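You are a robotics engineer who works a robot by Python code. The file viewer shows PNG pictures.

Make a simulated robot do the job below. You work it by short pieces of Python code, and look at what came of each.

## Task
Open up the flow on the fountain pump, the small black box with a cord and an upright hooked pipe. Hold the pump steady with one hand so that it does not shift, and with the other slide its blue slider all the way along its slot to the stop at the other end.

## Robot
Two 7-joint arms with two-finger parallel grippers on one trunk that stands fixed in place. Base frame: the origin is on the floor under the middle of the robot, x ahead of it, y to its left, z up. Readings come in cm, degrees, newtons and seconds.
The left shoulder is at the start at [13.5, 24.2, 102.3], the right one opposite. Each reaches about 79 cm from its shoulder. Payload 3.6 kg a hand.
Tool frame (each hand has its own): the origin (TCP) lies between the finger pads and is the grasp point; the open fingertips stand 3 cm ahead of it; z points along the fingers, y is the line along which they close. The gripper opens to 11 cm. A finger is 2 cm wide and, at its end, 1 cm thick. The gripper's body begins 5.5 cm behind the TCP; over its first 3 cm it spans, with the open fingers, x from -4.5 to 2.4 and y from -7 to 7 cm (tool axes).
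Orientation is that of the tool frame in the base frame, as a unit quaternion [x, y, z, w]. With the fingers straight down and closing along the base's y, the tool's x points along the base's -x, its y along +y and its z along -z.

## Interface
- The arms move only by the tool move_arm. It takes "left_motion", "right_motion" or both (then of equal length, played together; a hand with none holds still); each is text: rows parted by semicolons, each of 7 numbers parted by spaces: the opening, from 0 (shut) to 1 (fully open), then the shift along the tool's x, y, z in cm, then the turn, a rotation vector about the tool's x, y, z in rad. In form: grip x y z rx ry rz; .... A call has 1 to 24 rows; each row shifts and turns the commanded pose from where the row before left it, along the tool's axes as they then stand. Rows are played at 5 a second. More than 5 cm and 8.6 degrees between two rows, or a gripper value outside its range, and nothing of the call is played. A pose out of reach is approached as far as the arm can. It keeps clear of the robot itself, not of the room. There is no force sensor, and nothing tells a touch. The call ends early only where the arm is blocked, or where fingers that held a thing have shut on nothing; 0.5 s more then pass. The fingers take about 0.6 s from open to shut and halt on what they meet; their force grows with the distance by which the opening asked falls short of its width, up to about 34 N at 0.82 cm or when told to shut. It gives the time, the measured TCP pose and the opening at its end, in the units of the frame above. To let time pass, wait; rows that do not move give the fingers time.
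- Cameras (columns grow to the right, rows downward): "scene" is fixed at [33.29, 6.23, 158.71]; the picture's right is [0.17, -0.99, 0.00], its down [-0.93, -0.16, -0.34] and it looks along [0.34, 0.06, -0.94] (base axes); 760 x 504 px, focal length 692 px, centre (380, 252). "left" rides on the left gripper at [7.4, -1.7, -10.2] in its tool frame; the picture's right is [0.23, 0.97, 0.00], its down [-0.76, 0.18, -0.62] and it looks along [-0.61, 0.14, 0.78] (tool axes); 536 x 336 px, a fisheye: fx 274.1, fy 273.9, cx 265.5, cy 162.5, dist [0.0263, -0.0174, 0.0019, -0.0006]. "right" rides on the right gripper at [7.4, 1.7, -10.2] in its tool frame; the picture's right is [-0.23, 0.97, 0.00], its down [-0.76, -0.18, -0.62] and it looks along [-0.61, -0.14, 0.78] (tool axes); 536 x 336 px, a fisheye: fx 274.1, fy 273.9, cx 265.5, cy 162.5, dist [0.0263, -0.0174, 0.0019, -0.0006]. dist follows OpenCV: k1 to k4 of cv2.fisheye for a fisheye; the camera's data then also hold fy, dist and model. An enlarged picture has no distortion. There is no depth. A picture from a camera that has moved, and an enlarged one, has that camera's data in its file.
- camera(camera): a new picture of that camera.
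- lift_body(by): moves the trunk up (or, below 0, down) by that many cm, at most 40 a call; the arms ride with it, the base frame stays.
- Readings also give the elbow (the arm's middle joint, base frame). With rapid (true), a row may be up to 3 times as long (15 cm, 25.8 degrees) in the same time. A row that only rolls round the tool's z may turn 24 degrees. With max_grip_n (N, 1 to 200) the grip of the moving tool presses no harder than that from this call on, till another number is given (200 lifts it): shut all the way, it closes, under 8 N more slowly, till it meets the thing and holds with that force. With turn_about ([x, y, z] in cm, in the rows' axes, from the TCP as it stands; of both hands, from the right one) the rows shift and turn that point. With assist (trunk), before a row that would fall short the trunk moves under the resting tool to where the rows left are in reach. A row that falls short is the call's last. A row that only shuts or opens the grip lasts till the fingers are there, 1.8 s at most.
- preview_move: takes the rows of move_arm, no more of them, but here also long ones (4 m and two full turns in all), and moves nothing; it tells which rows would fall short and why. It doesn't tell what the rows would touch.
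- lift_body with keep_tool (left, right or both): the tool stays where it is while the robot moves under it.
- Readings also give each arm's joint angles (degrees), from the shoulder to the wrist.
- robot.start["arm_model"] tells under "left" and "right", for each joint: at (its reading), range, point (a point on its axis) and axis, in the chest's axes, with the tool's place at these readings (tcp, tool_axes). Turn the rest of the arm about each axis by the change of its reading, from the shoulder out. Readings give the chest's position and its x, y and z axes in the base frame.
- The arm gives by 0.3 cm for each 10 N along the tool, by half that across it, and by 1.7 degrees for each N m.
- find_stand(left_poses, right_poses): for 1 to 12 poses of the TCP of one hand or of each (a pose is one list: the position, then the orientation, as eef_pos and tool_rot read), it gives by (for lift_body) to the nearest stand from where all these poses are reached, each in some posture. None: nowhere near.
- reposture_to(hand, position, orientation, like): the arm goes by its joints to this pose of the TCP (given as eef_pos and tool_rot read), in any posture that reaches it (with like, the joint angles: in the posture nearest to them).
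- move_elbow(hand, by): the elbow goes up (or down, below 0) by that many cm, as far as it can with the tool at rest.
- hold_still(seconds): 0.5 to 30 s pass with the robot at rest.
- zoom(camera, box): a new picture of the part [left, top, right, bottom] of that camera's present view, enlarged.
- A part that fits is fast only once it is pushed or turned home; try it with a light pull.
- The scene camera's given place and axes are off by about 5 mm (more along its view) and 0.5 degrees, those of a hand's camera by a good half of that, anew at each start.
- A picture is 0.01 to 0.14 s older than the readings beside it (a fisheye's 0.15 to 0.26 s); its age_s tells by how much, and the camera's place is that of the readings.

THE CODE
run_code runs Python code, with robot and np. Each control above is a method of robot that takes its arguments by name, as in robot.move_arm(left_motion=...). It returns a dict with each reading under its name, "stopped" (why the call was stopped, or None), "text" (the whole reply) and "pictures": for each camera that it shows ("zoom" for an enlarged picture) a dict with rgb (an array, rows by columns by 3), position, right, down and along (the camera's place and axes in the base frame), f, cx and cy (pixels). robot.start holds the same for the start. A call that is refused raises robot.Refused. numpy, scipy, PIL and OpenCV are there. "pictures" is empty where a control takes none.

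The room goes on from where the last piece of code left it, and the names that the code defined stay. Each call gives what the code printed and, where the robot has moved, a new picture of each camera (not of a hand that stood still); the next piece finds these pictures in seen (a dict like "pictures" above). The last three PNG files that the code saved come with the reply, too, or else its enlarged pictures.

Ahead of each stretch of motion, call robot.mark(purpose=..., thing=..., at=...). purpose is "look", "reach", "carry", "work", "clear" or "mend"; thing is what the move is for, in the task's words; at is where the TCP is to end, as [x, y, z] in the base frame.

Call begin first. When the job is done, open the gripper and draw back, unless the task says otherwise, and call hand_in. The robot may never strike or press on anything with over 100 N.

Request:
begin()

```text
The code runs in /workdir/runs/start0.
clock: 0.0
left_eef_pos: [46.77, 32.97, 96.5]
left_tool_rot: [-0.001, 1.0, 0.0, 0.0]
left_grip_width: 11.02
left_joint angles: [120.3, 68.2, -77.7, 116.0, 157.8, -139.1, 104.1]
left_elbow: [27.35, 51.99, 105.78]
right_eef_pos: [44.81, -8.84, 101.78]
right_tool_rot: [-0.001, 1.0, 0.0, -0.001]
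right_grip_width: 11.0
right_joint angles: [140.1, 29.1, -90.7, 109.4, -97.9, 115.9, -137.3]
right_elbow: [37.93, -36.72, 117.04]
trunk travel left (down, up): [-14.3, 62.0]
chest position: [11.74, -0.02, 102.85]
chest axes: [[0.9466, 0.0, -0.3225], [0.0, 1.0, -0.0001], [0.3225, 0.0001, 0.9466]]
at 0 s; pictures: scene, right, left
```

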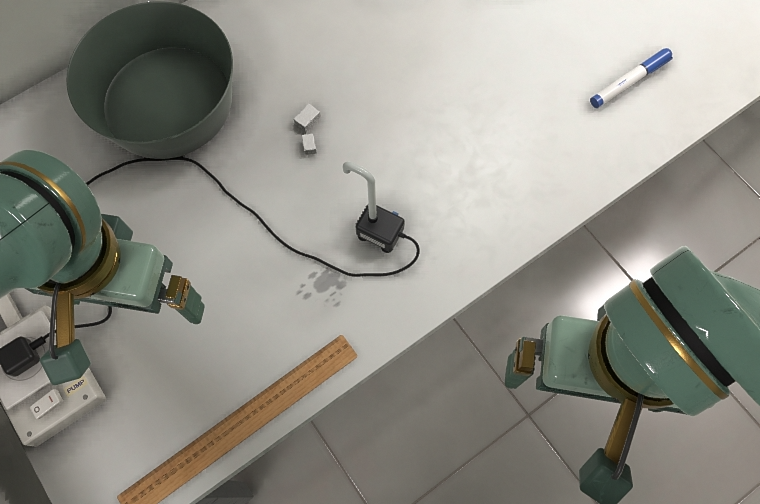

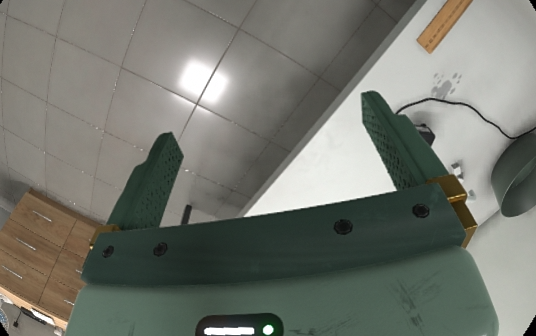

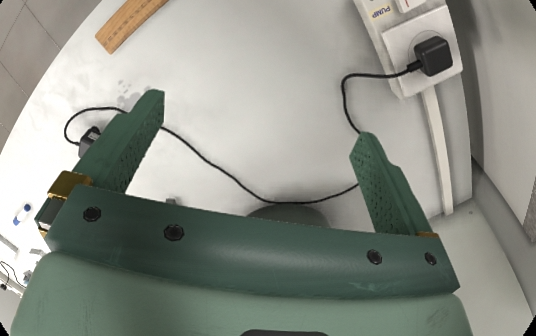

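```python
from PIL import Image
print(robot.start.keys())
print(robot.start['arm_model'])
for k,v in robot.start['pictures'].items():
    print(k,{a:b for a,b in v.items() if a!='rgb'})
z=robot.zoom(camera='scene',box=[320,150,446,276])
z1=z['pictures']['zoom']
print({a:b for a,b in z1.items() if a!='rgb'}, z1['rgb'].shape)
Image.fromarray(z1['rgb']).save('z1.png')
z=robot.zoom(camera='scene',box=[345,195,420,260])
z2=z['pictures']['zoom']
print({a:b for a,b in z2.items() if a!='rgb'}, z2['rgb'].shape)
Image.fromarray(z2['rgb']).save('z2.png')
```

```text
dict_keys(['stopped', 'text', 'clock', 'left_eef_pos', 'left_tool_rot', 'left_grip_width', 'left_joint angles', 'left_elbow', 'right_eef_pos', 'right_tool_rot', 'right_grip_width', 'right_joint angles', 'right_elbow', 'trunk travel left (down, up)', 'chest position', 'chest axes', 'pictures', 'arm_model'])
{'left': {'at': [120.29, 68.2, -77.75, 115.98, 157.78, -139.11, 104.13], 'range': [[-66.0, 170.0], [-23.0, 147.0], [-147.0, 147.0], [2.0, 144.0], [-164.0, 164.0], [-164.0, 164.0], [-172.0, 172.0]], 'point': [[1.92, 17.36, 0.01], [1.92, 24.16, 0.01], [4.92, 32.85, 1.77], [13.89, 52.07, 7.74], [19.9, 47.28, 13.6], [29.05, 32.93, 23.29], [30.83, 32.92, 18.08]], 'axis': [[0.0, -1.0, -0.0001], [-0.505, -0.0001, 0.8631], [-0.3205, -0.9285, -0.1877], [0.6636, -0.0787, -0.7439], [-0.4672, 0.7331, -0.4943], [-0.957, 0.2085, 0.2019], [-0.3229, 0.0004, 0.9464]], 'slides': [False, False, False, False, False, False, False], 'tcp': [35.19, 32.92, 5.3], 'tool_axes': [[-0.9464, -0.0036, -0.3229], [-0.0033, 1.0, -0.0015], [0.3229, -0.0004, -0.9464]]}, 'right': {'at': [140.12, 29.06, -90.65, 109.45, -97.88, 115.93, -137.34], 'range': [[-66.0, 170.0], [-23.0, 147.0], [-147.0, 147.0], [2.0, 144.0], [-164.0, 164.0], [-164.0, 164.0], [-172.0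, 172.0]], 'point': [[1.92, -17.38, 0.01], [1.92, -24.18, 0.01], [7.17, -28.73, 6.29], [20.33, -36.79, 22.01], [23.24, -28.19, 25.33], [25.5, -8.88, 27.71], [27.27, -8.88, 22.5]], 'axis': [[0.0, -1.0, -0.0001], [0.7678, 0.0001, -0.6407], [0.5601, -0.4857, 0.6711], [-0.7642, 0.0099, 0.6449], [0.1152, 0.9859, 0.1214], [-0.396, 0.6352, -0.6631], [0.3222, 0.0001, -0.9467]], 'slides': [False, False, False, False, False, False, False], 'tcp': [31.62, -8.88, 9.72], 'tool_axes': [[-0.9467, -0.0028, -0.3222], [-0.0027, 1.0, -0.0008], [0.3222, 0.0001, -0.9467]]}}
scene {'position': array([ 33.29,   6.23, 158.71]), 'right': array([ 0.1681, -0.9858,  0.    ]), 'down': array([-0.9271, -0.1581, -0.3398]), 'along': array([ 0.335 ,  0.0571, -0.9405]), 'f': 692.4, 'cx': 380.0, 'cy': 252.0, 'age_s': 0.113}
right {'position': array([ 37.59,  -7.11, 112.1 ]), 'right': array([ 0.2251,  0.9744, -0.0024]), 'down': array([ 0.7624, -0.1746,  0.6231]), 'along': array([ 0.6067, -0.142 , -0.7822]), 'f': 274.1, 'cx': 265.5, 'cy': 162.5, 'fy': 273.9, 'dist': array([ 0.0263, -0.0174,  0.0019, -0.0006]), 'model': 'fisheye', 'age_s': 0.219}
left {'position': array([ 39.41,  31.28, 106.7 ]), 'right': array([-0.2315,  0.9728, -0.0014]), 'down': array([0.7606, 0.1819, 0.6232]), 'along': array([ 0.6065,  0.1432, -0.7821]), 'f': 274.1, 'cx': 265.5, 'cy': 162.5, 'fy': 273.9, 'dist': array([ 0.0263, -0.0174,  0.0019, -0.0006]), 'model': 'fisheye', 'age_s': 0.205}
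{'position': array([ 33.29,   6.23, 158.71]), 'right': array([ 0.1681, -0.9858,  0.    ]), 'down': array([-0.9271, -0.1581, -0.3398]), 'along': array([ 0.335 ,  0.0571, -0.9405]), 'f': 2769.5, 'cx': 368.0, 'cy': 408.0, 'age_s': 0.113} (504, 760, 3)
{'position': array([ 33.29,   6.23, 158.71]), 'right': array([ 0.1681, -0.9858,  0.    ]), 'down': array([-0.9271, -0.1581, -0.3398]), 'along': array([ 0.335 ,  0.0571, -0.9405]), 'f': 5368.5, 'cx': 360.6, 'cy': 442.0, 'age_s': 0.113} (504, 760, 3)
at 0 s; pictures: z1.png, z2.png
```

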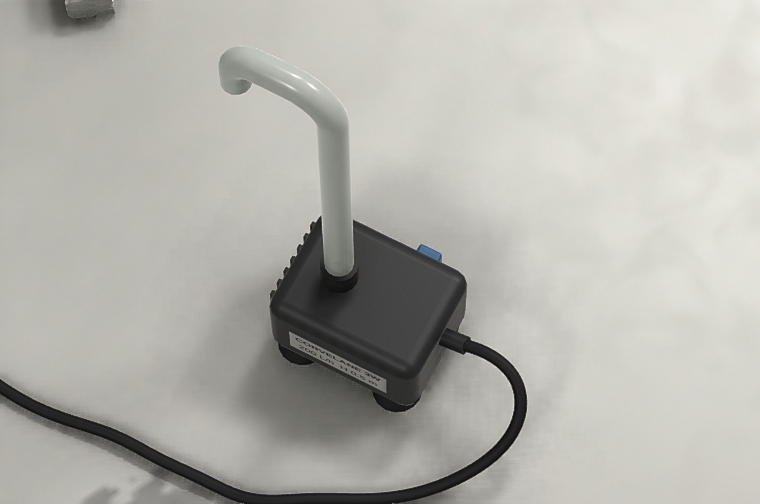

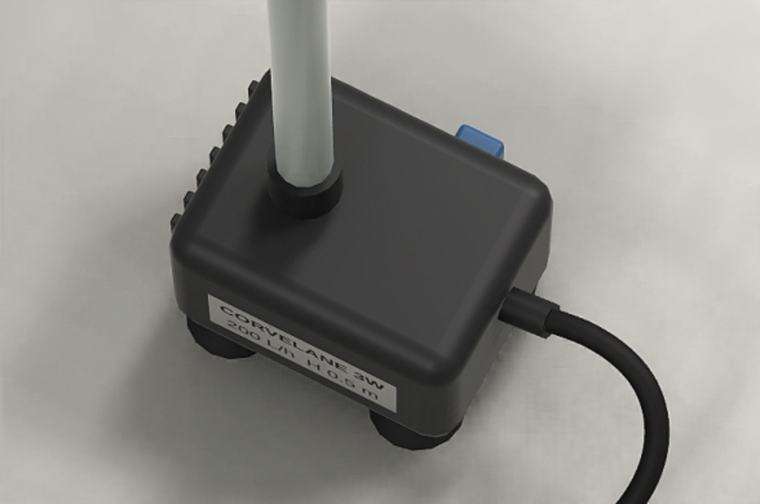

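```python
z=robot.zoom(camera='right',box=[385,85,485,185])
zr=z['pictures']['zoom']
print({a:b for a,b in zr.items() if a!='rgb'}, zr['rgb'].shape)
Image.fromarray(zr['rgb']).save('zr.png')
z=robot.zoom(camera='left',box=[50,85,150,185])
zl=z['pictures']['zoom']
print({a:b for a,b in zl.items() if a!='rgb'}, zl['rgb'].shape)
Image.fromarray(zl['rgb']).save('zl.png')
z=robot.zoom(camera='scene',box=[260,90,460,380])
zs=z['pictures']['zoom']
print({a:b for a,b in zs.items() if a!='rgb'}, zs['rgb'].shape)
Image.fromarray(zs['rgb']).save('zs.png')
```

```text
{'position': array([ 37.59,  -7.11, 112.1 ]), 'right': array([ 0.2251,  0.9744, -0.0024]), 'down': array([ 0.7624, -0.1746,  0.6231]), 'along': array([ 0.6067, -0.142 , -0.7822]), 'f': 911.1, 'cx': -423.5, 'cy': 389.7, 'age_s': 0.219} (536, 536, 3)
{'position': array([ 39.41,  31.28, 106.7 ]), 'right': array([-0.2315,  0.9728, -0.0014]), 'down': array([0.7606, 0.1819, 0.6232]), 'along': array([ 0.6065,  0.1432, -0.7821]), 'f': 931.9, 'cx': 952.6, 'cy': 391.2, 'age_s': 0.205} (536, 536, 3)
{'position': array([ 33.29,   6.23, 158.71]), 'right': array([ 0.1681, -0.9858,  0.    ]), 'down': array([-0.9271, -0.1581, -0.3398]), 'along': array([ 0.335 ,  0.0571, -0.9405]), 'f': 1203.3, 'cx': 414.8, 'cy': 281.5, 'age_s': 0.113} (504, 760, 3)
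at 0 s; pictures: zr.png, zl.png, zs.png
```

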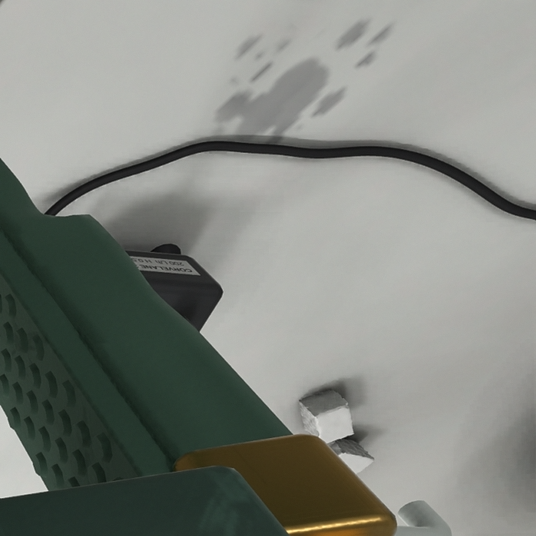

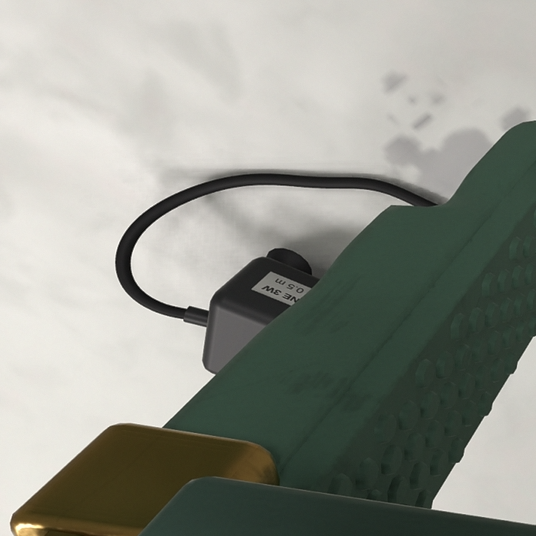

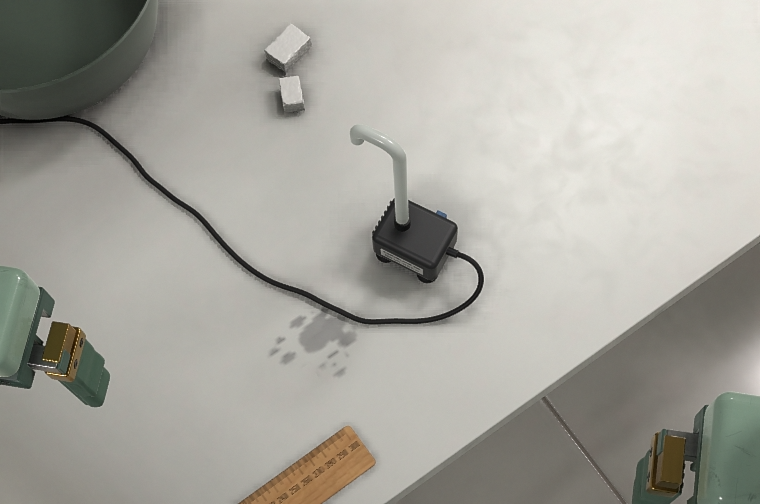

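```python
import cv2
from scipy.spatial.transform import Rotation as R
def ray(p,u,v):
    if p.get('model')=='fisheye':
        K=np.array([[p['f'],0,p['cx']],[0,p['fy'],p['cy']],[0,0,1]])
        x,y=cv2.fisheye.undistortPoints(np.array([[[u,v]]],float),K,np.array(p['dist'],float))[0,0]
    else:
        x=(u-p['cx'])/p['f'];y=(v-p['cy'])/p['f']
    d=np.array(p['along'])+x*np.array(p['right'])+y*np.array(p['down'])
    return np.array(p['position'],float),d/np.linalg.norm(d)
def tri(*obs):
    A=np.zeros((3,3));b=np.zeros(3);rs=[ray(*o) for o in obs]
    for o,d in rs:
        M=np.eye(3)-np.outer(d,d);A+=M;b+=M@o
    X=np.linalg.solve(A,b)
    return X.round(2),[round(float(np.linalg.norm(np.cross(X-o,d))),2) for o,d in rs]
def atz(p,u,v,z):
    o,d=ray(p,u,v);return (o+d*(z-o[2])/d[2])
def proj(p,X):
    X=np.array(X,float)-np.array(p['position'])
    c=np.array([X@p['right'],X@p['down'],X@p['along']])
    if p.get('model')=='fisheye':
        r=np.hypot(c[0],c[1]);th=np.arctan2(r,c[2]);k=p['dist']
        td=th*(1+k[0]*th**2+k[1]*th**4+k[2]*th**6+k[3]*th**8)
        return np.array([p['cx']+p['f']*td*c[0]/r,p['cy']+p['fy']*td*c[1]/r])
    return np.array([p['cx']+p['f']*c[0]/c[2],p['cy']+p['f']*c[1]/c[2]])
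def Z(cam,box,name):
    q=robot.zoom(camera=cam,box=box)['pictures']['zoom']
    Image.fromarray(q['rgb']).save(name+'.png');return q
s_st=Z('scene',[285,255,360,315],'a')
l_st=Z('left',[100,60,160,120],'b')
r_st=Z('right',[420,60,480,120],'c')
```

```text
at 0 s; pictures: a.png, b.png, c.png
```

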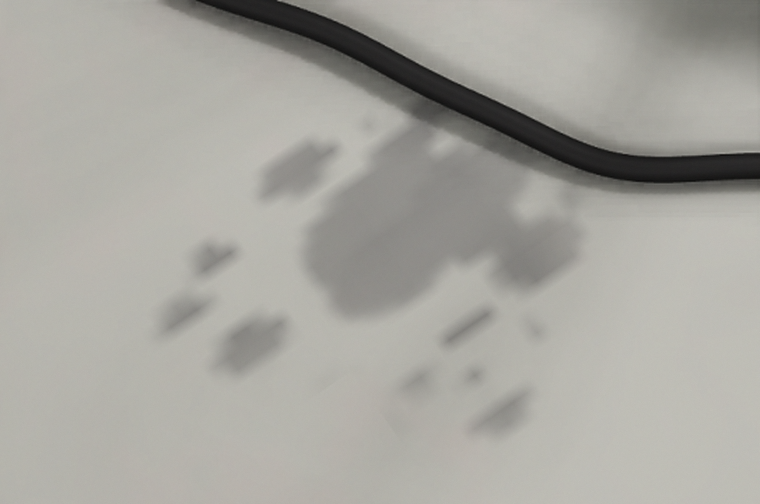

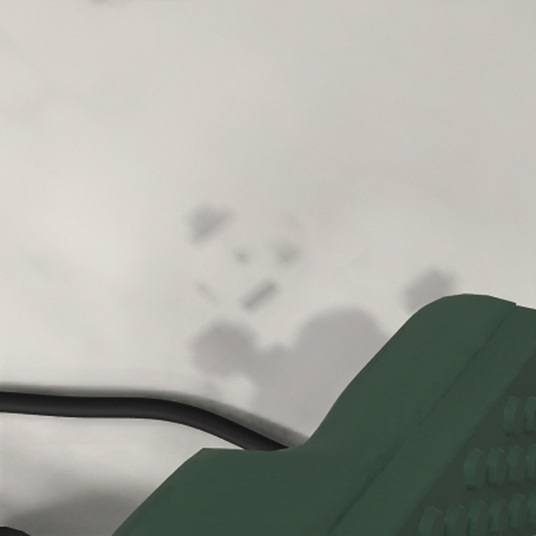

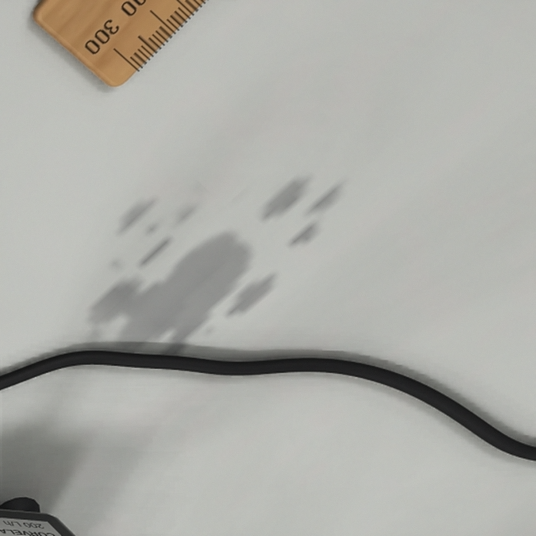

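```python
print(tri((s_st,468,327),(l_st,259,295),(r_st,156,251)))
print(tri((s_st,473,375),(l_st,241,256),(r_st,152,228)))
print(tri((l_st,241,256),(r_st,152,228)))
print(tri((s_st,504,412),(l_st,208,222),(r_st,136,215)))
print(tri((s_st,215,258),(r_st,304,235)))
# label corners
print('label right top',tri((z2,397,388),(zl,252,289)))
print('label right bot',tri((z2,397,414),(zl,271,272)))
print('label left top',tri((z2,208,294),(zr,200,275)))
print('label left bot',tri((z2,211,320),(zr,186,261)))
print('cord gland end',tri((z2,550,319),(zl,186,315)))
```

```text
(array([56.14, 16.32, 75.84]), [0.3, 0.12, 0.21])
(array([55.43, 16.08, 75.84]), [0.28, 0.12, 0.19])
(array([55.28, 16.2 , 75.91]), [0.01, 0.01])
(array([54.93, 15.55, 75.83]), [0.31, 0.15, 0.2])
(array([56.46, 20.02, 76.26]), [0.2, 0.2])
label right top (array([63.04, 10.7 , 77.94]), [0.03, 0.03])
label right bot (array([63.05, 10.7 , 76.74]), [0.02, 0.02])
label left top (array([63.7 , 14.07, 78.54]), [0.25, 0.25])
label left bot (array([63.69, 14.05, 77.41]), [0.26, 0.26])
cord gland end (array([64.43,  8.44, 78.42]), [0.04, 0.04])
at 0 s; pictures: none, as the robot has not moved
```

```python
print(atz(s_st,473,375,75.91))
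l_p=Z('left',[72,115,112,160],'a')
r_p=Z('right',[405,112,445,152],'b')
s_p=Z('scene',[350,200,412,256],'c')
for q in (l_p,r_p,s_p): print(q['f'],q['cx'],q['cy'])
```

```text
[55.61889301 15.8791199  75.91      ]
1999.5 1741.3 487.4
1999.5 -1056.2 526.4
6231.3 371.0 468.0
at 0 s; pictures: a.png, b.png, c.png
```

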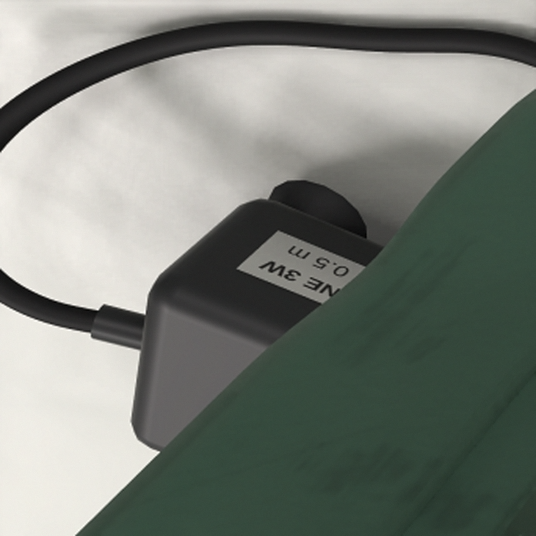

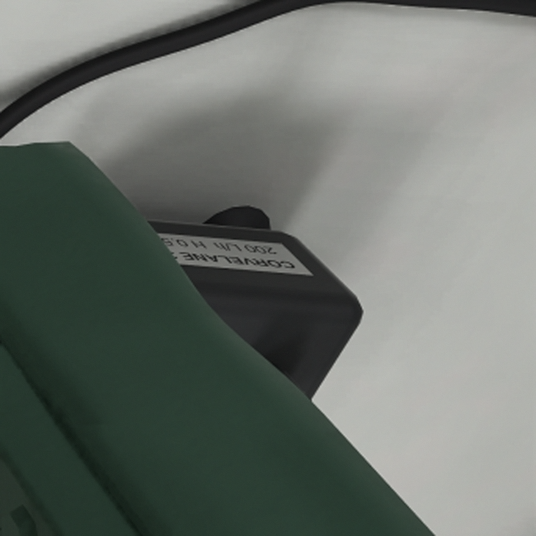

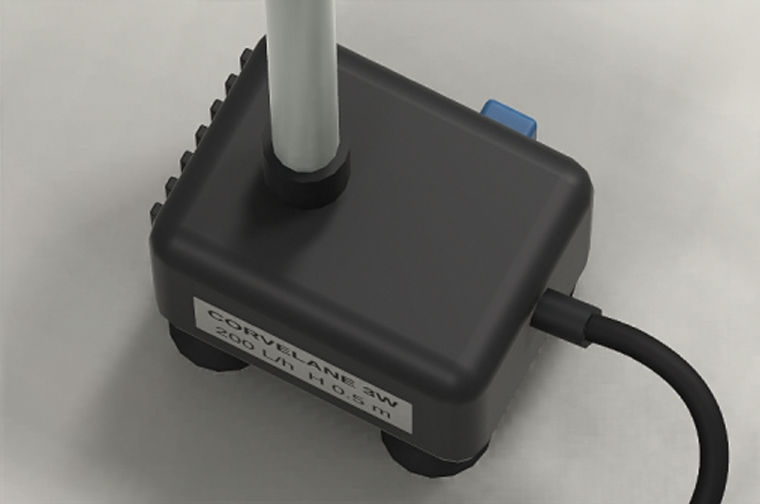

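```python
def corr(p,d=(-0.34,0.32,0)):
    q=dict(p);q['position']=np.array(p['position'])+np.array(d);return q
sp=corr(s_p)
RT=tri((sp,412,405),(l_p,236,269));RB=tri((sp,412,434),(l_p,278,230))
LT=tri((sp,193,296),(r_p,315,276));LB=tri((sp,196,327),(r_p,281,243))
print(RT,RB,LT,LB,sep='\n')
print('gland end',tri((sp,592,327),(l_p,96,321)))
print('top corner near right',tri((sp,462,385),(l_p,160,297)))
print('top corner far right',tri((sp,585,180),(l_p,140,432)))
print('top corner near left',tri((sp,160,240),(r_p,358,312)))
for zz in (78.3,):
    a=atz(sp,193,296,zz);b=atz(sp,412,405,zz);print(a,b,np.degrees(np.arctan2(*(a-b)[[1,0]])),np.linalg.norm(a-b))
for zz in (80,):
    a=atz(sp,337,43,zz);b=atz(sp,570,157,zz);print(a,b,np.degrees(np.arctan2(*(a-b)[[1,0]])),np.linalg.norm(a-b))
    a=atz(sp,262,38,zz);b=atz(sp,152,228,zz);print(a,b,np.degrees(np.arctan2(*(a-b)[[1,0]])),np.linalg.norm(a-b))
for zz in (78,78.5,79,79.5):
    print(zz,atz(sp,490,99,zz),atz(sp,537,121,zz))
print('pipe tip', tri((corr(z1),236,88),(zr,402,515)))
```

```text
(array([62.56, 11.04, 78.49]), [0.03, 0.03])
(array([62.58, 11.03, 77.25]), [0.02, 0.02])
(array([63.6 , 14.29, 78.44]), [0.02, 0.02])
(array([63.63, 14.29, 77.15]), [0.03, 0.03])
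gland end (array([63.96,  8.76, 78.81]), [0.01, 0.01])
top corner near right (array([62.64, 10.37, 79.41]), [0.05, 0.05])
top corner far right (array([65.95,  9.19, 79.19]), [0.02, 0.02])
top corner near left (array([64.08, 14.8 , 79.16]), [0.0, 0.0])
[63.67529196 14.28976005 78.3       ] [62.59575654 11.03035421 78.3       ] 71.67480937249348 3.433529257503924
[67.04115828 12.83615755 80.        ] [65.90185156  9.4058151  80.        ] 71.62731920918185 3.6145911449418704
[66.94148852 13.86728941 80.        ] [63.91073642 14.853339   80.        ] -18.02220170600881 3.1871228528002424
78 [67.42273435 10.72733134 78.        ] [67.20224011 10.02182536 78.        ]
78.5 [67.2091751 10.7014527 78.5      ] [66.99004683 10.00031734 78.5       ]
79 [66.99561585 10.67557405 79.        ] [66.77785354  9.97880931 79.        ]
79.5 [66.7820566 10.6496954 79.5      ] [66.56566026  9.95730129 79.5       ]
pipe tip (array([66.29, 15.71, 89.97]), [0.28, 0.28])
at 0 s; pictures: none, as the robot has not moved
```

```python
from scipy.optimize import least_squares, minimize_scalar
def sdf(P,par):
    cx,cy,yaw,L,W,zt,zb,r=par
    u=np.array([np.cos(yaw),np.sin(yaw),0]);n=np.array([np.sin(yaw),-np.cos(yaw),0])
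    d=P-np.array([cx,cy,(zt+zb)/2])
    q=np.abs(np.stack([d@u,d@n,d[...,2]],-1))-(np.array([L,W,zt-zb])/2-r)
    return np.linalg.norm(np.maximum(q,0),axis=-1)+np.minimum(q.max(-1),0)-r
sil=[(sp,150,245),(sp,156,300),(sp,337,43),(sp,450,97),(sp,565,154),(sp,594,195),(sp,590,255),(sp,258,45),(sp,165,205),(sp,586,170),(sp,300,392),(sp,370,427),(sp,520,385),(sp,460,462),
     (l_p,146,310),(l_p,132,420),(l_p,200,240),(l_p,150,446),(l_p,155,280),(l_p,250,202),(l_p,375,242),
     (r_p,363,312),(r_p,314,398),(r_p,320,262),(r_p,180,223),(r_p,285,233)]
ts=np.linspace(30,100,7001)
def res(par):
    out=[]
    for p,u_,v_ in sil:
        o,d=ray(p,u_,v_);out.append(sdf(o+ts[:,None]*d,par).min())
    for X in (RT[0],RB[0],LT[0],LB[0]): out.append(sdf(X,par)-0.02)
    return np.array(out)
s=least_squares(res,[65,12,np.radians(71.7),5,4,79.6,76.5,0.4],diff_step=1e-4)
print(s.x,np.degrees(s.x[2]),s.fun.round(2))
par=s.x
C=np.array([par[0],par[1],0]);U=np.array([np.cos(par[2]),np.sin(par[2]),0]);N=np.array([U[1],-U[0],0]);K=np.array([0,0,1.])
def loc(X): d=np.array(X)-C;return np.array([d@U,d@N,X[2]]).round(2)
def Wp(u,n,z): return C+u*U+n*N+z*K
for zz in (77.5,78,78.5,79):
    print(zz,loc(atz(sp,490,99,zz)),loc(atz(sp,537,121,zz)))
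print('pipe base',loc(atz(sp,307,170,par[5])),loc(atz(sp,263,170,par[5])),loc(atz(sp,350,170,par[5])))
print('pipe tip',loc([66.29,15.71,89.97]))
print('gland',loc([63.96,8.76,78.81]))
print('ribs',loc(atz(sp,183,155,79)),loc(atz(sp,152,207,79)),loc(atz(sp,244,50,79)))
c1=corr(z1)
for pt in [(500,365),(521,405),(500,455),(440,490),(380,500),(260,500),(100,430),(0,385)]:
    print(pt,loc(atz(c1,*pt,76.2)),loc(atz(c1,*pt,78.5)))
```

```text
[65.03559828 12.00438914  1.25672607  5.21135196  4.07777575 79.45912491
 76.23190024  0.55961667] 72.00509953799498 [ 0.01 -0.01 -0.    0.   -0.02  0.01  0.03 -0.01 -0.01 -0.01  0.01  0.01
  0.02  0.01  0.01  0.01 -0.03  0.01 -0.02 -0.05 -0.03  0.01 -0.01  0.02
  0.04  0.02 -0.   -0.02  0.01 -0.02]
77.5 [-0.39  2.86 77.5 ] [-1.13  2.87 77.5 ]
78 [-0.48  2.66 78.  ] [-1.22  2.67 78.  ]
78.5 [-0.57  2.47 78.5 ] [-1.3   2.48 78.5 ]
79 [-0.66  2.27 79.  ] [-1.39  2.28 79.  ]
pipe base [ 1.000e+00 -2.000e-02  7.946e+01] [ 1.54 -0.3  79.46] [ 0.48  0.26 79.46]
pipe tip [3.910e+00 5.000e-02 8.997e+01]
gland [-3.420e+00 -2.000e-02  7.881e+01]
ribs [ 2.72 -0.45 79.  ] [ 2.73 -1.33 79.  ] [ 2.72  1.34 79.  ]
(500, 365) [-4.3   0.82 76.2 ] [-4.60e+00 -1.00e-02  7.85e+01]
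(521, 405) [-5.5  -0.09 76.2 ] [-5.77 -0.89 78.5 ]
(500, 455) [-5.67 -1.89 76.2 ] [-5.93 -2.64 78.5 ]
(440, 490) [-4.52 -3.8  76.2 ] [-4.82 -4.5  78.5 ]
(380, 500) [-3.01 -4.96 76.2 ] [-3.35 -5.63 78.5 ]
(260, 500) [ 0.32 -6.71 76.2 ] [-0.11 -7.33 78.5 ]
(100, 430) [ 5.9  -7.01 76.2 ] [ 5.31 -7.62 78.5 ]
(0, 385) [ 9.46 -7.17 76.2 ] [ 8.78 -7.77 78.5 ]
at 0 s; pictures: none, as the robot has not moved
```

```python
f1=Z('scene',[140,255,220,335],'a')
f2=Z('right',[335,80,465,210],'b')
f3=Z('right',[85,120,205,240],'c')
```

```text
at 0 s; pictures: a.png, b.png, c.png
```

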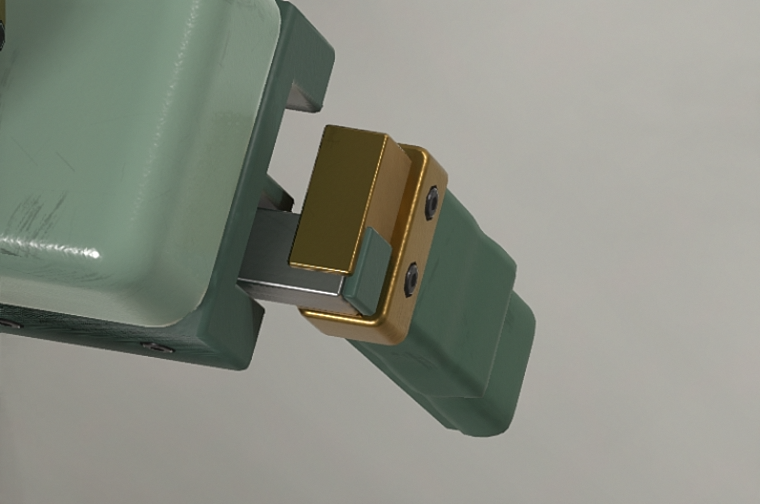

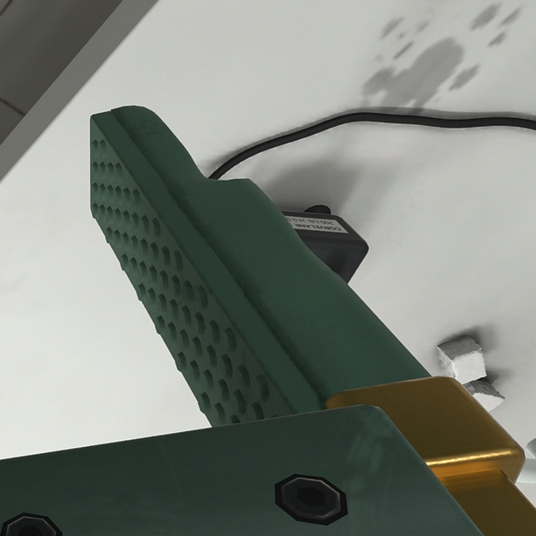

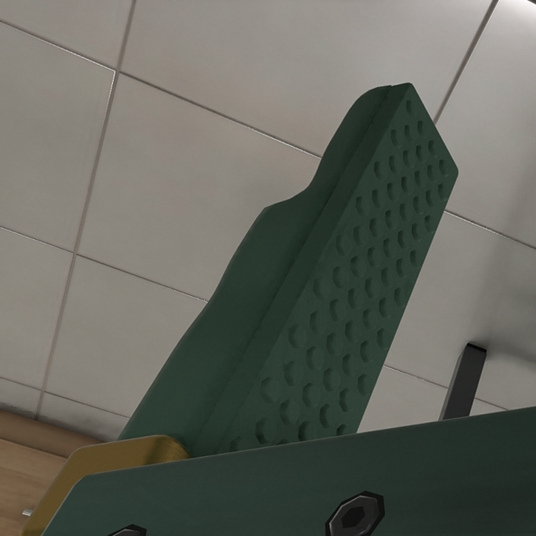

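```python
st=robot.start
def pose(r,h): return np.array(r[h+'_eef_pos'],float),R.from_quat(r[h+'_tool_rot']).as_matrix()
pR,RR=pose(st,'right')
def toolpt(p,u,v,ax,val,P=pR,M=RR):
    o,d=ray(p,u,v);o=M.T@(o-P);d=M.T@d
    return (o+d*(val-o[ax])/d[ax]).round(2)
print('pad corners',toolpt(f2,91,116,1,5.5),toolpt(f2,91,208,1,5.5),toolpt(f3,411,83,1,-5.5),toolpt(f3,459,172,1,-5.5))
print('pad edge',toolpt(f2,290,412,1,5.5),toolpt(f2,212,425,1,5.5))
for pt in [(91,116),(112,109),(135,105),(152,111),(175,135),(196,165),(210,179),(250,180),(280,212),(305,245),(345,280),(430,375)]:
    print(pt,toolpt(f2,*pt,0,0.9))
for pt in [(411,83),(390,85),(370,90),(355,103),(335,135),(318,175),(305,191),(265,207),(235,255),(205,305),(120,438)]:
    print(pt,toolpt(f3,*pt,0,0.9))
```

```text
pad corners [0.32 5.5  3.15] [-1.55  5.5   3.16] [ 0.47 -5.5   2.86] [-1.42 -5.5   2.87]
pad edge [ 0.22  5.5  -4.1 ] [-1.63  5.5  -2.48]
(91, 116) [0.9  5.19 2.02]
(112, 109) [0.9  5.53 2.11]
(135, 105) [0.9  5.88 2.08]
(152, 111) [0.9  6.03 1.77]
(175, 135) [0.9  6.07 0.9 ]
(196, 165) [ 0.9   6.02 -0.03]
(210, 179) [ 0.9   6.04 -0.45]
(250, 180) [ 0.9   6.46 -0.65]
(280, 212) [ 0.9   6.47 -1.48]
(305, 245) [ 0.9   6.42 -2.22]
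(345, 280) [ 0.9   6.49 -2.95]
(430, 375) [ 0.9   6.46 -4.51]
(411, 83) [ 0.9  -5.04  2.02]
(390, 85) [ 0.9  -5.41  2.09]
(370, 90) [ 0.9  -5.74  2.07]
(355, 103) [ 0.9  -5.88  1.75]
(335, 135) [ 0.9  -5.9   0.92]
(318, 175) [ 0.9  -5.78 -0.07]
(305, 191) [ 0.9  -5.84 -0.4 ]
(265, 207) [ 0.9  -6.35 -0.6 ]
(235, 255) [ 0.9  -6.34 -1.54]
(205, 305) [ 0.9  -6.32 -2.42]
(120, 438) [ 0.9  -6.34 -4.31]
at 0 s; pictures: none, as the robot has not moved
```

```python
f4=Z('left',[65,80,185,200],'a')
f5=Z('left',[330,122,450,242],'b')
f6=Z('scene',[490,320,570,400],'c')
pL,RL=pose(st,'left')
print(pR,st['right_tool_rot'],RR.T@(f2['position']-pR),RL.T@(f4['position']-pL))
print(RR.T@f2['right'],RR.T@f2['down'],RR.T@f2['along'])
print(RL.T@f4['right'],RL.T@f4['down'],RL.T@f4['along'])
```

```text
[ 44.81  -8.84 101.78] [-0.001, 1.0, 0.0, -0.001] [  7.23715109   1.74445715 -10.30554285] [  7.36336528  -1.67527663 -10.2       ]
[-0.2270527   0.97394785  0.00194785] [-0.76080155 -0.1761232  -0.6246232 ] [-0.60797797 -0.14321468  0.78098532]
[0.22955394 0.97326105 0.0014    ] [-0.76096228  0.18037844 -0.6232    ] [-0.60678519  0.14198671  0.7821    ]
at 0 s; pictures: a.png, b.png, c.png
```

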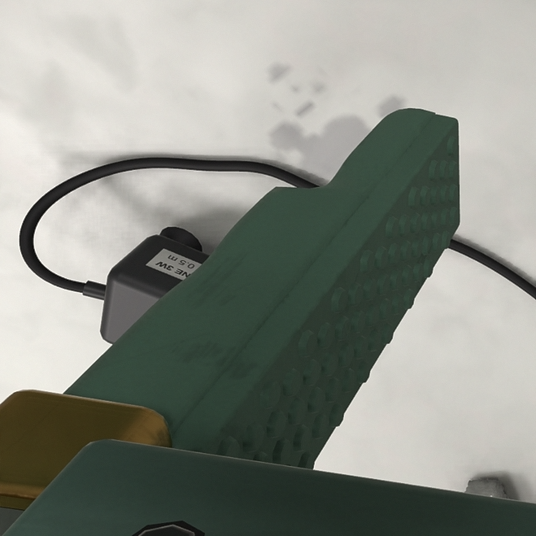

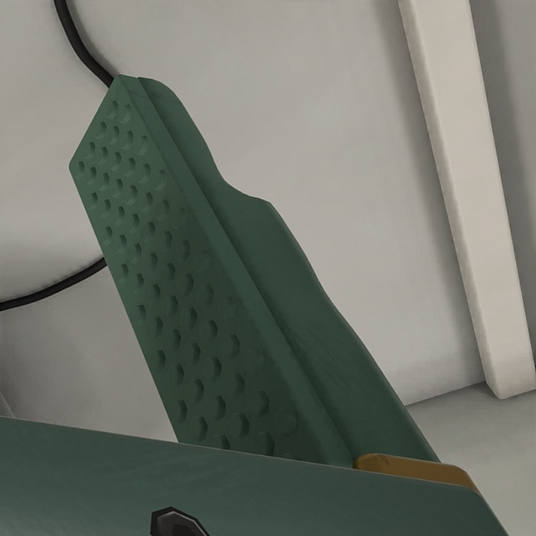

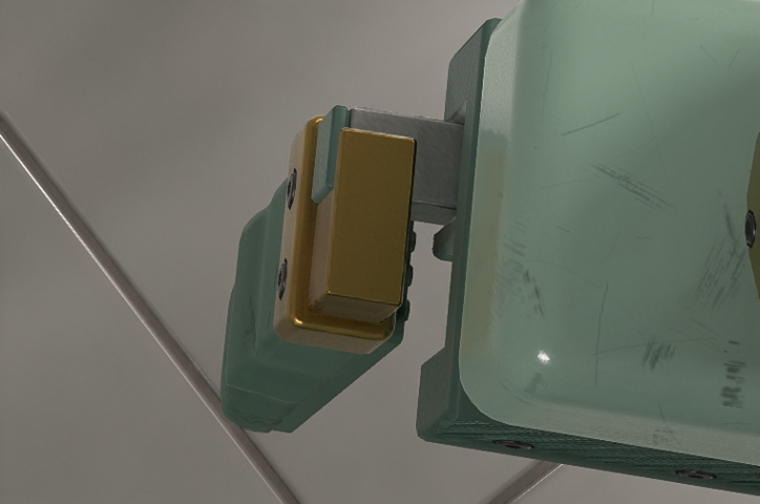

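```python
print('L pad corners',toolpt(f4,458,119,1,-5.5,pL,RL),toolpt(f4,460,223,1,-5.5,pL,RL),toolpt(f5,117,74,1,5.5,pL,RL),toolpt(f5,69,165,1,5.5,pL,RL))
print('L pad edge',toolpt(f4,312,467,1,-5.5,pL,RL),toolpt(f5,178,442,1,5.5,pL,RL))
# scene view of the finger tips (z_tool=3)
for p_ in (f1,corr(f1)):
    print('L tip',[toolpt(p_,*pt,2,2.9,pL,RL) for pt in [(447,428),(475,436),(505,430),(535,322)]])
for p_ in (f6,corr(f6)):
    print('R tip',[toolpt(p_,*pt,2,2.9) for pt in [(290,432),(250,431),(223,412)]])
```

```text
L pad corners [ 0.96 -5.5   2.4 ] [-0.93 -5.5   2.46] [0.86 5.5  2.71] [-1.01  5.5   2.67]
L pad edge [-0.96 -5.5  -3.14] [-1.06  5.5  -3.03]
L tip [array([ 0.54, -6.01,  2.9 ]), array([ 0.59, -6.46,  2.9 ]), array([ 0.42, -6.89,  2.9 ]), array([-1.32, -6.92,  2.9 ])]
L tip [array([ 0.88, -5.69,  2.9 ]), array([ 0.93, -6.14,  2.9 ]), array([ 0.76, -6.57,  2.9 ]), array([-0.98, -6.6 ,  2.9 ])]
R tip [array([0.51, 5.14, 2.9 ]), array([0.59, 5.67, 2.9 ]), array([0.4 , 6.06, 2.9 ])]
R tip [array([0.85, 5.46, 2.9 ]), array([0.93, 5.99, 2.9 ]), array([0.74, 6.38, 2.9 ])]
at 0 s; pictures: none, as the robot has not moved
```

```python
def adj(p,e):
    # e: shift in camera axes (3), rotation in camera axes (3)
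    q=dict(p);M=np.stack([p['right'],p['down'],p['along']],1)
    q['position']=np.array(p['position'])+M@e[:3]
    M2=M@R.from_rotvec(e[3:6]).as_matrix()
    q['right'],q['down'],q['along']=M2.T
    return q
common=[[('s',s_st,468,327),('l',l_st,259,295),('r',r_st,156,251)],
[('s',s_st,473,375),('l',l_st,241,256),('r',r_st,152,228)],
[('s',s_st,504,412),('l',l_st,208,222),('r',r_st,136,215)],
[('s',s_st,215,258),('r',r_st,304,235)],
[('s',s_p,412,405),('l',l_p,236,269)],[('s',s_p,412,434),('l',l_p,278,230)],
[('s',s_p,193,296),('r',r_p,315,276)],[('s',s_p,196,327),('r',r_p,281,243)],[('s',s_p,592,327),('l',l_p,96,321)]]
pads=[('r',f2,91,116,1,1),('r',f2,91,208,-1,1),('r',f3,411,83,1,-1),('r',f3,459,172,-1,-1),
('l',f4,458,119,1,-1),('l',f4,460,223,-1,-1),('l',f5,117,74,1,1),('l',f5,69,165,-1,1)]
def tri_raw(rs):
    A=np.zeros((3,3));b=np.zeros(3)
    for o,d in rs:
        M=np.eye(3)-np.outer(d,d);A+=M;b+=M@o
    return np.linalg.solve(A,b)
def bres(x,show=False):
    E={'s':x[0:6],'l':x[6:12],'r':x[12:18]};hw,zt=x[18:20];out=[];Xs=[]
    for ob in common:
        rs=[ray(adj(p,E[c]),u,v) for c,p,u,v in ob];X=tri_raw(rs);Xs.append(X)
        for o,d in rs: out+=list(np.cross(X-o,d)/0.04)
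    out+=[(Xs[i][2]-Xs[0][2])/0.1 for i in (1,2,3)]+[(Xs[4][2]-Xs[6][2])/0.05,(Xs[5][2]-Xs[7][2])/0.05]
    for c,p,u,v,sx,sy in pads:
        P,M=(pR,RR) if c=='r' else (pL,RL)
        o,d=ray(adj(p,E[c]),u,v);out+=list(np.cross(P+M@[sx*hw,sy*5.5,zt]-o,d)/0.03)
    o,d=ray(adj(f6,E['s']),290,432);out+=list(np.cross(pR+RR@[hw,5.5,zt]-o,d)/0.1)
    o,d=ray(adj(f1,E['s']),447,428);out+=list(np.cross(pL+RL@[hw,-5.5,zt]-o,d)/0.1)
    out+=list(x[0:3]/[0.4,0.4,0.7])+list(x[3:6]/0.008)+list(x[6:9]/0.25)+list(x[9:12]/0.005)+list(x[12:15]/0.25)+list(x[15:18]/0.005)+[(hw-0.95)/0.05,(zt-2.9)/0.2]
    if show: print(np.round(Xs,2))
    return np.array(out)
b=least_squares(bres,np.r_[np.zeros(18),0.95,2.9]);print(b.x.round(3),b.cost);bres(b.x,True)
ES,EL,ER=b.x[0:6],b.x[6:12],b.x[12:18]
sp2,lp2,rp2=adj(s_p,ES),adj(l_p,EL),adj(r_p,ER)
sil=[({id(sp):sp2,id(l_p):lp2,id(r_p):rp2}[id(p)],u_,v_) for p,u_,v_ in sil]
RT=tri((sp2,412,405),(lp2,236,269));RB=tri((sp2,412,434),(lp2,278,230))
LT=tri((sp2,193,296),(rp2,315,276));LB=tri((sp2,196,327),(rp2,281,243))
s=least_squares(res,par,diff_step=1e-4);par=s.x;print(par,np.degrees(par[2]))
C=np.array([par[0],par[1],0]);U=np.array([np.cos(par[2]),np.sin(par[2]),0]);N=np.array([U[1],-U[0],0])
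for zz in (77.5,78,78.5,79):
    print(zz,loc(atz(sp2,490,99,zz)),loc(atz(sp2,537,121,zz)))
for pt in [(91,116),(112,109),(135,105),(152,111),(175,135),(196,165),(210,179),(250,180),(280,212),(305,245),(345,280),(430,375)]:
    print(pt,toolpt(adj(f2,ER),*pt,0,0.95))
```

```text
[-1.310e-01 -1.250e-01 -1.880e-01 -7.000e-03 -5.000e-03  3.000e-03
  4.300e-02 -1.720e-01  1.630e-01  1.000e-03  0.000e+00  4.000e-03
 -5.400e-02 -3.570e-01 -4.110e-01 -2.000e-03 -1.000e-03  3.000e-03
  9.360e-01  2.837e+00] 6.574082156305609
[[55.74 16.62 75.86]
 [55.03 16.39 75.85]
 [54.54 15.86 75.83]
 [56.19 20.53 75.83]
 [62.32 11.2  78.34]
 [62.33 11.2  77.11]
 [63.38 14.45 78.38]
 [63.41 14.46 77.08]
 [63.74  8.91 78.64]]
[64.80818516 12.17318213  1.24908363  5.24309639  4.07661191 79.33513128
 76.10425924  0.57109211] 71.5672201031415
77.5 [-0.39  2.8  77.5 ] [-1.13  2.82 77.5 ]
78 [-0.48  2.61 78.  ] [-1.22  2.63 78.  ]
78.5 [-0.58  2.42 78.5 ] [-1.31  2.44 78.5 ]
79 [-0.67  2.24 79.  ] [-1.4   2.25 79.  ]
(91, 116) [0.95 5.48 2.76]
(112, 109) [0.95 5.85 2.85]
(135, 105) [0.95 6.22 2.82]
(152, 111) [0.95 6.38 2.49]
(175, 135) [0.95 6.42 1.56]
(196, 165) [0.95 6.37 0.57]
(210, 179) [0.95 6.4  0.13]
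(250, 180) [ 0.95  6.84 -0.1 ]
(280, 212) [ 0.95  6.85 -0.98]
(305, 245) [ 0.95  6.8  -1.76]
(345, 280) [ 0.95  6.87 -2.55]
(430, 375) [ 0.95  6.85 -4.21]
at 0 s; pictures: none, as the robot has not moved
```

```python
def Rleft(a):
    a=np.radians(a);z=np.sin(a)*N-np.cos(a)*K;y=U;return np.stack([np.cross(y,z),y,z],1)
def Rright(a,psi):
    a=np.radians(a);psi=np.radians(psi);h=np.cos(psi)*U-np.sin(psi)*N
    z=np.sin(a)*h-np.cos(a)*K;x=np.cos(a)*h+np.sin(a)*K;return np.stack([x,np.cross(z,x),z],1)
def rows_from(P0,M0,seq):
    out=[];P,M=P0,M0
    for g,P1,M1 in seq:
        d=M.T@(P1-P);rv=R.from_matrix(M.T@M1).as_rotvec()
        out.append(' '.join(['%.3f'%g]+['%.3f'%v for v in d]+['%.5f'%v for v in rv]));P,M=P1,M1
    return '; '.join(out)
def ease(t): return 0.5-0.5*np.cos(np.pi*t)
def curve(P0,M0,g0,Pc,P1,M1,g1,n):
    rv=R.from_matrix(M0.T@M1).as_rotvec();seq=[]
    for i in range(1,n+1):
        t=ease(i/n);P=(1-t)**2*P0+2*t*(1-t)*Pc+t*t*P1
        seq.append((g0+(g1-g0)*min(1,i/(0.7*n)),P,M0@R.from_rotvec(rv*t).as_matrix()))
    return seq
aL=43;ML=Rleft(aL)
ztip=77.15;ntip=(-1.58+(78.64-ztip)*np.sin(np.radians(aL)))/np.cos(np.radians(aL))
GL=Wp(0.09,ntip,ztip)-2.85*ML[:,2]
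preL=GL-5*ML[:,2]
MR=Rright(50,20)
lead=np.array([0.95,-0.93,2.85])
def tcpR(u,n,z,M=None):
    M=MR if M is None else M
    return Wp(u,n,z)-M@lead
preR=tcpR(-4.5,4.6,81)
endR=tcpR(0.6,2.15,78)
print(ntip,GL,preL,preR,endR)
import itertools
def boxpts(P,M,lo,hi,n=9):
    g=np.array(list(itertools.product(*[np.linspace(l,h,n) for l,h in zip(lo,hi)])));return P+g@M.T
from scipy.spatial.distance import cdist
bl=boxpts(GL,ML,[-4.5,-7,-12],[2.4,7,-5.5]);br=boxpts(endR,MR,[-4.5,-7,-12],[2.4,7,-5.5])
pipe=np.array([Wp(1,0,z) for z in np.linspace(79,93,30)])
print('body-body',cdist(bl,br).min(),'pipe',cdist(bl,pipe).min(),cdist(br,pipe).min(),'low',bl[:,2].min(),br[:,2].min())
print('cam R',loc(preR+MR@[7.4,1.7,-10.2]),loc(endR+MR@[7.4,1.7,-10.2]),'cam L',loc(GL+ML@[7.4,-1.7,-10.2]))
print('turn',np.degrees(R.from_matrix(RR.T@MR).magnitude()),np.degrees(R.from_matrix(RL.T@ML).magnitude()))
n=19
sL=curve(pL,RL,1,preL-7*ML[:,2]+2*K,preL,ML,0.63,n)
sR=curve(pR,RR,1,preR-9*MR[:,2]+3*K,preR,MR,0,n)
rl,rr=rows_from(pL,RL,sL+[(0.63,GL,ML)]*3),rows_from(pR,RR,sR+[(0,preR,MR),(0,tcpR(-2,2.15,78),MR),(0,endR,MR)])
pv=robot.preview_move(left_motion=rl,right_motion=rr);print(pv['text']);print(pv.keys())
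```

```text
-0.7709299101906696 [62.26129031 13.11690709 79.23435805] [59.02624723 14.19511872 82.89112656] [68.75538392  3.68217638 82.10420247] [68.04365897  9.29519229 79.10420247]
body-body 2.176424903912033 pipe 3.284864131247361 6.613510936678009 low 81.62000734437008 79.19233432588418
cam R [-9.1   9.07 94.33] [-4.    6.62 91.33] cam L [ -1.61 -15.08  81.65]
turn 99.03268835485142 46.654876442606266
every row is in reach
dict_keys(['stopped', 'text', 'every row is in reach', 'pictures'])
at 0 s; pictures: scene
```

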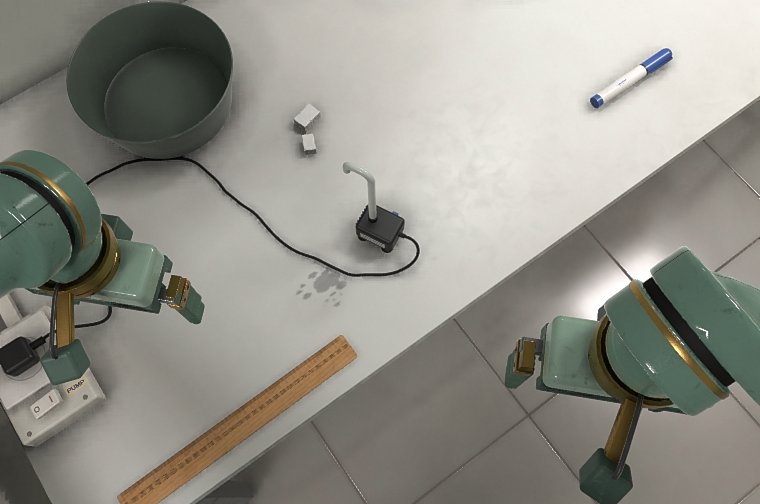

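```python
def handpts(P,M,g,camy):
    w=g*5.5+1.4
    return np.vstack([boxpts(P,M,[-4.5,-7,-12],[2.4,7,-5.5],7),boxpts(P,M,[-5.5,-5.5,-25],[5.5,5.5,-12],6),boxpts(P,M,[-1,-w,-5.5],[1,w,3],6),boxpts(P,M,[5,camy-2.5,-14],[11,camy+2.5,-8.5],4)])
cl=[]
for (g1,P1,M1),(g2,P2,M2) in zip(sL,sR):
    a_,b_=handpts(P1,M1,g1,-1.7),handpts(P2,M2,g2,1.7)
    cl.append([cdist(a_,b_).min(),cdist(a_,pipe).min(),cdist(b_,pipe).min(),a_[:,2].min()-75.85,b_[:,2].min()-75.85])
cl=np.array(cl);print(cl.min(0))
assert cl.min()>2.5
robot.mark(purpose='reach',thing='fountain pump',at=[float(v) for v in GL])
r=robot.move_arm(left_motion=rows_from(pL,RL,sL),right_motion=rows_from(pR,RR,sR))
print(r['text']);print(preL,preR)
cmdL=(preL,ML);cmdR=(preR,MR)
```

```text
[7.47239204 3.3480412  6.88295007 4.16506709 3.55979519]
clock: 5.0
left_eef_pos: [58.98, 14.14, 82.91]
left_tool_rot: [0.149, 0.919, -0.059, 0.359]
left_grip_width: 6.99
left_joint angles: [77.8, 44.1, -64.5, 122.1, 66.4, -91.7, 79.7]
left_elbow: [34.8, 44.07, 90.9]
right_eef_pos: [68.64, 3.8, 82.2]
right_tool_rot: [0.631, 0.65, 0.293, -0.306]
right_grip_width: 0.0
right_joint angles: [95.5, 7.4, -76.2, 44.7, -83.7, 75.3, -88.3]
right_elbow: [44.16, -25.31, 95.92]
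left joints allow a turn about the tool's z of: [290.0, -140.0]
right joints allow a turn about the tool's z of: [260.0, -80.0]
trunk travel left (down, up): [-14.3, 62.0]
chest position: [11.42, 0.06, 103.16]
chest axes: [[0.9469, 0.0, -0.3214], [0.0, 1.0, -0.0001], [0.3214, 0.0001, 0.9469]]
[59.02624723 14.19511872 82.89112656] [68.75538392  3.68217638 82.10420247]
at 5 s; pictures: scene, right, left
```

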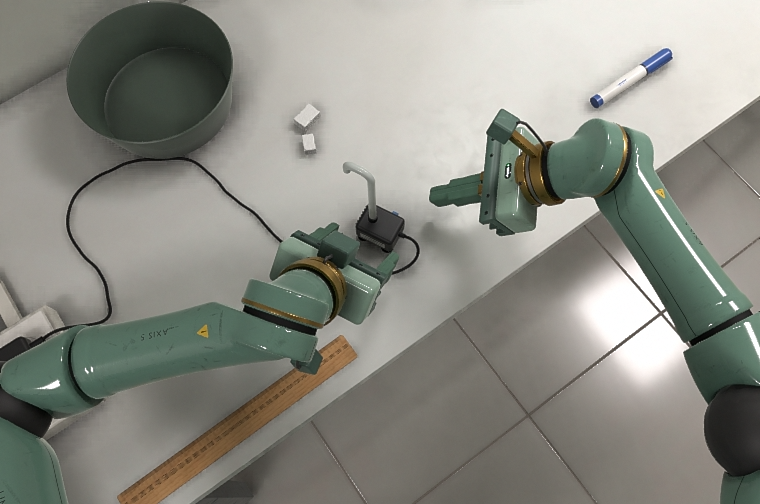

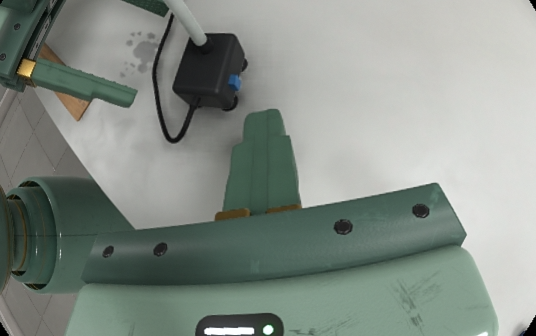

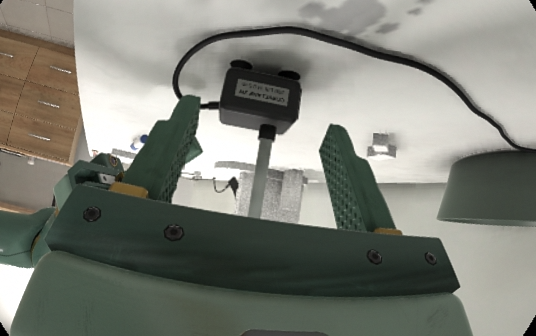

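```python
r1=r
g1=Z('right',[165,25,265,125],'a')
g2=Z('right',[212,42,268,112],'b')
im=(255*(g2['rgb']/255.)**0.5).astype(np.uint8);Image.fromarray(im).resize((1072,1072),Image.LANCZOS).save('b.png')
g3=Z('left',[195,45,310,160],'c')
```

```text
at 5 s; pictures: a.png, b.png, c.png
```

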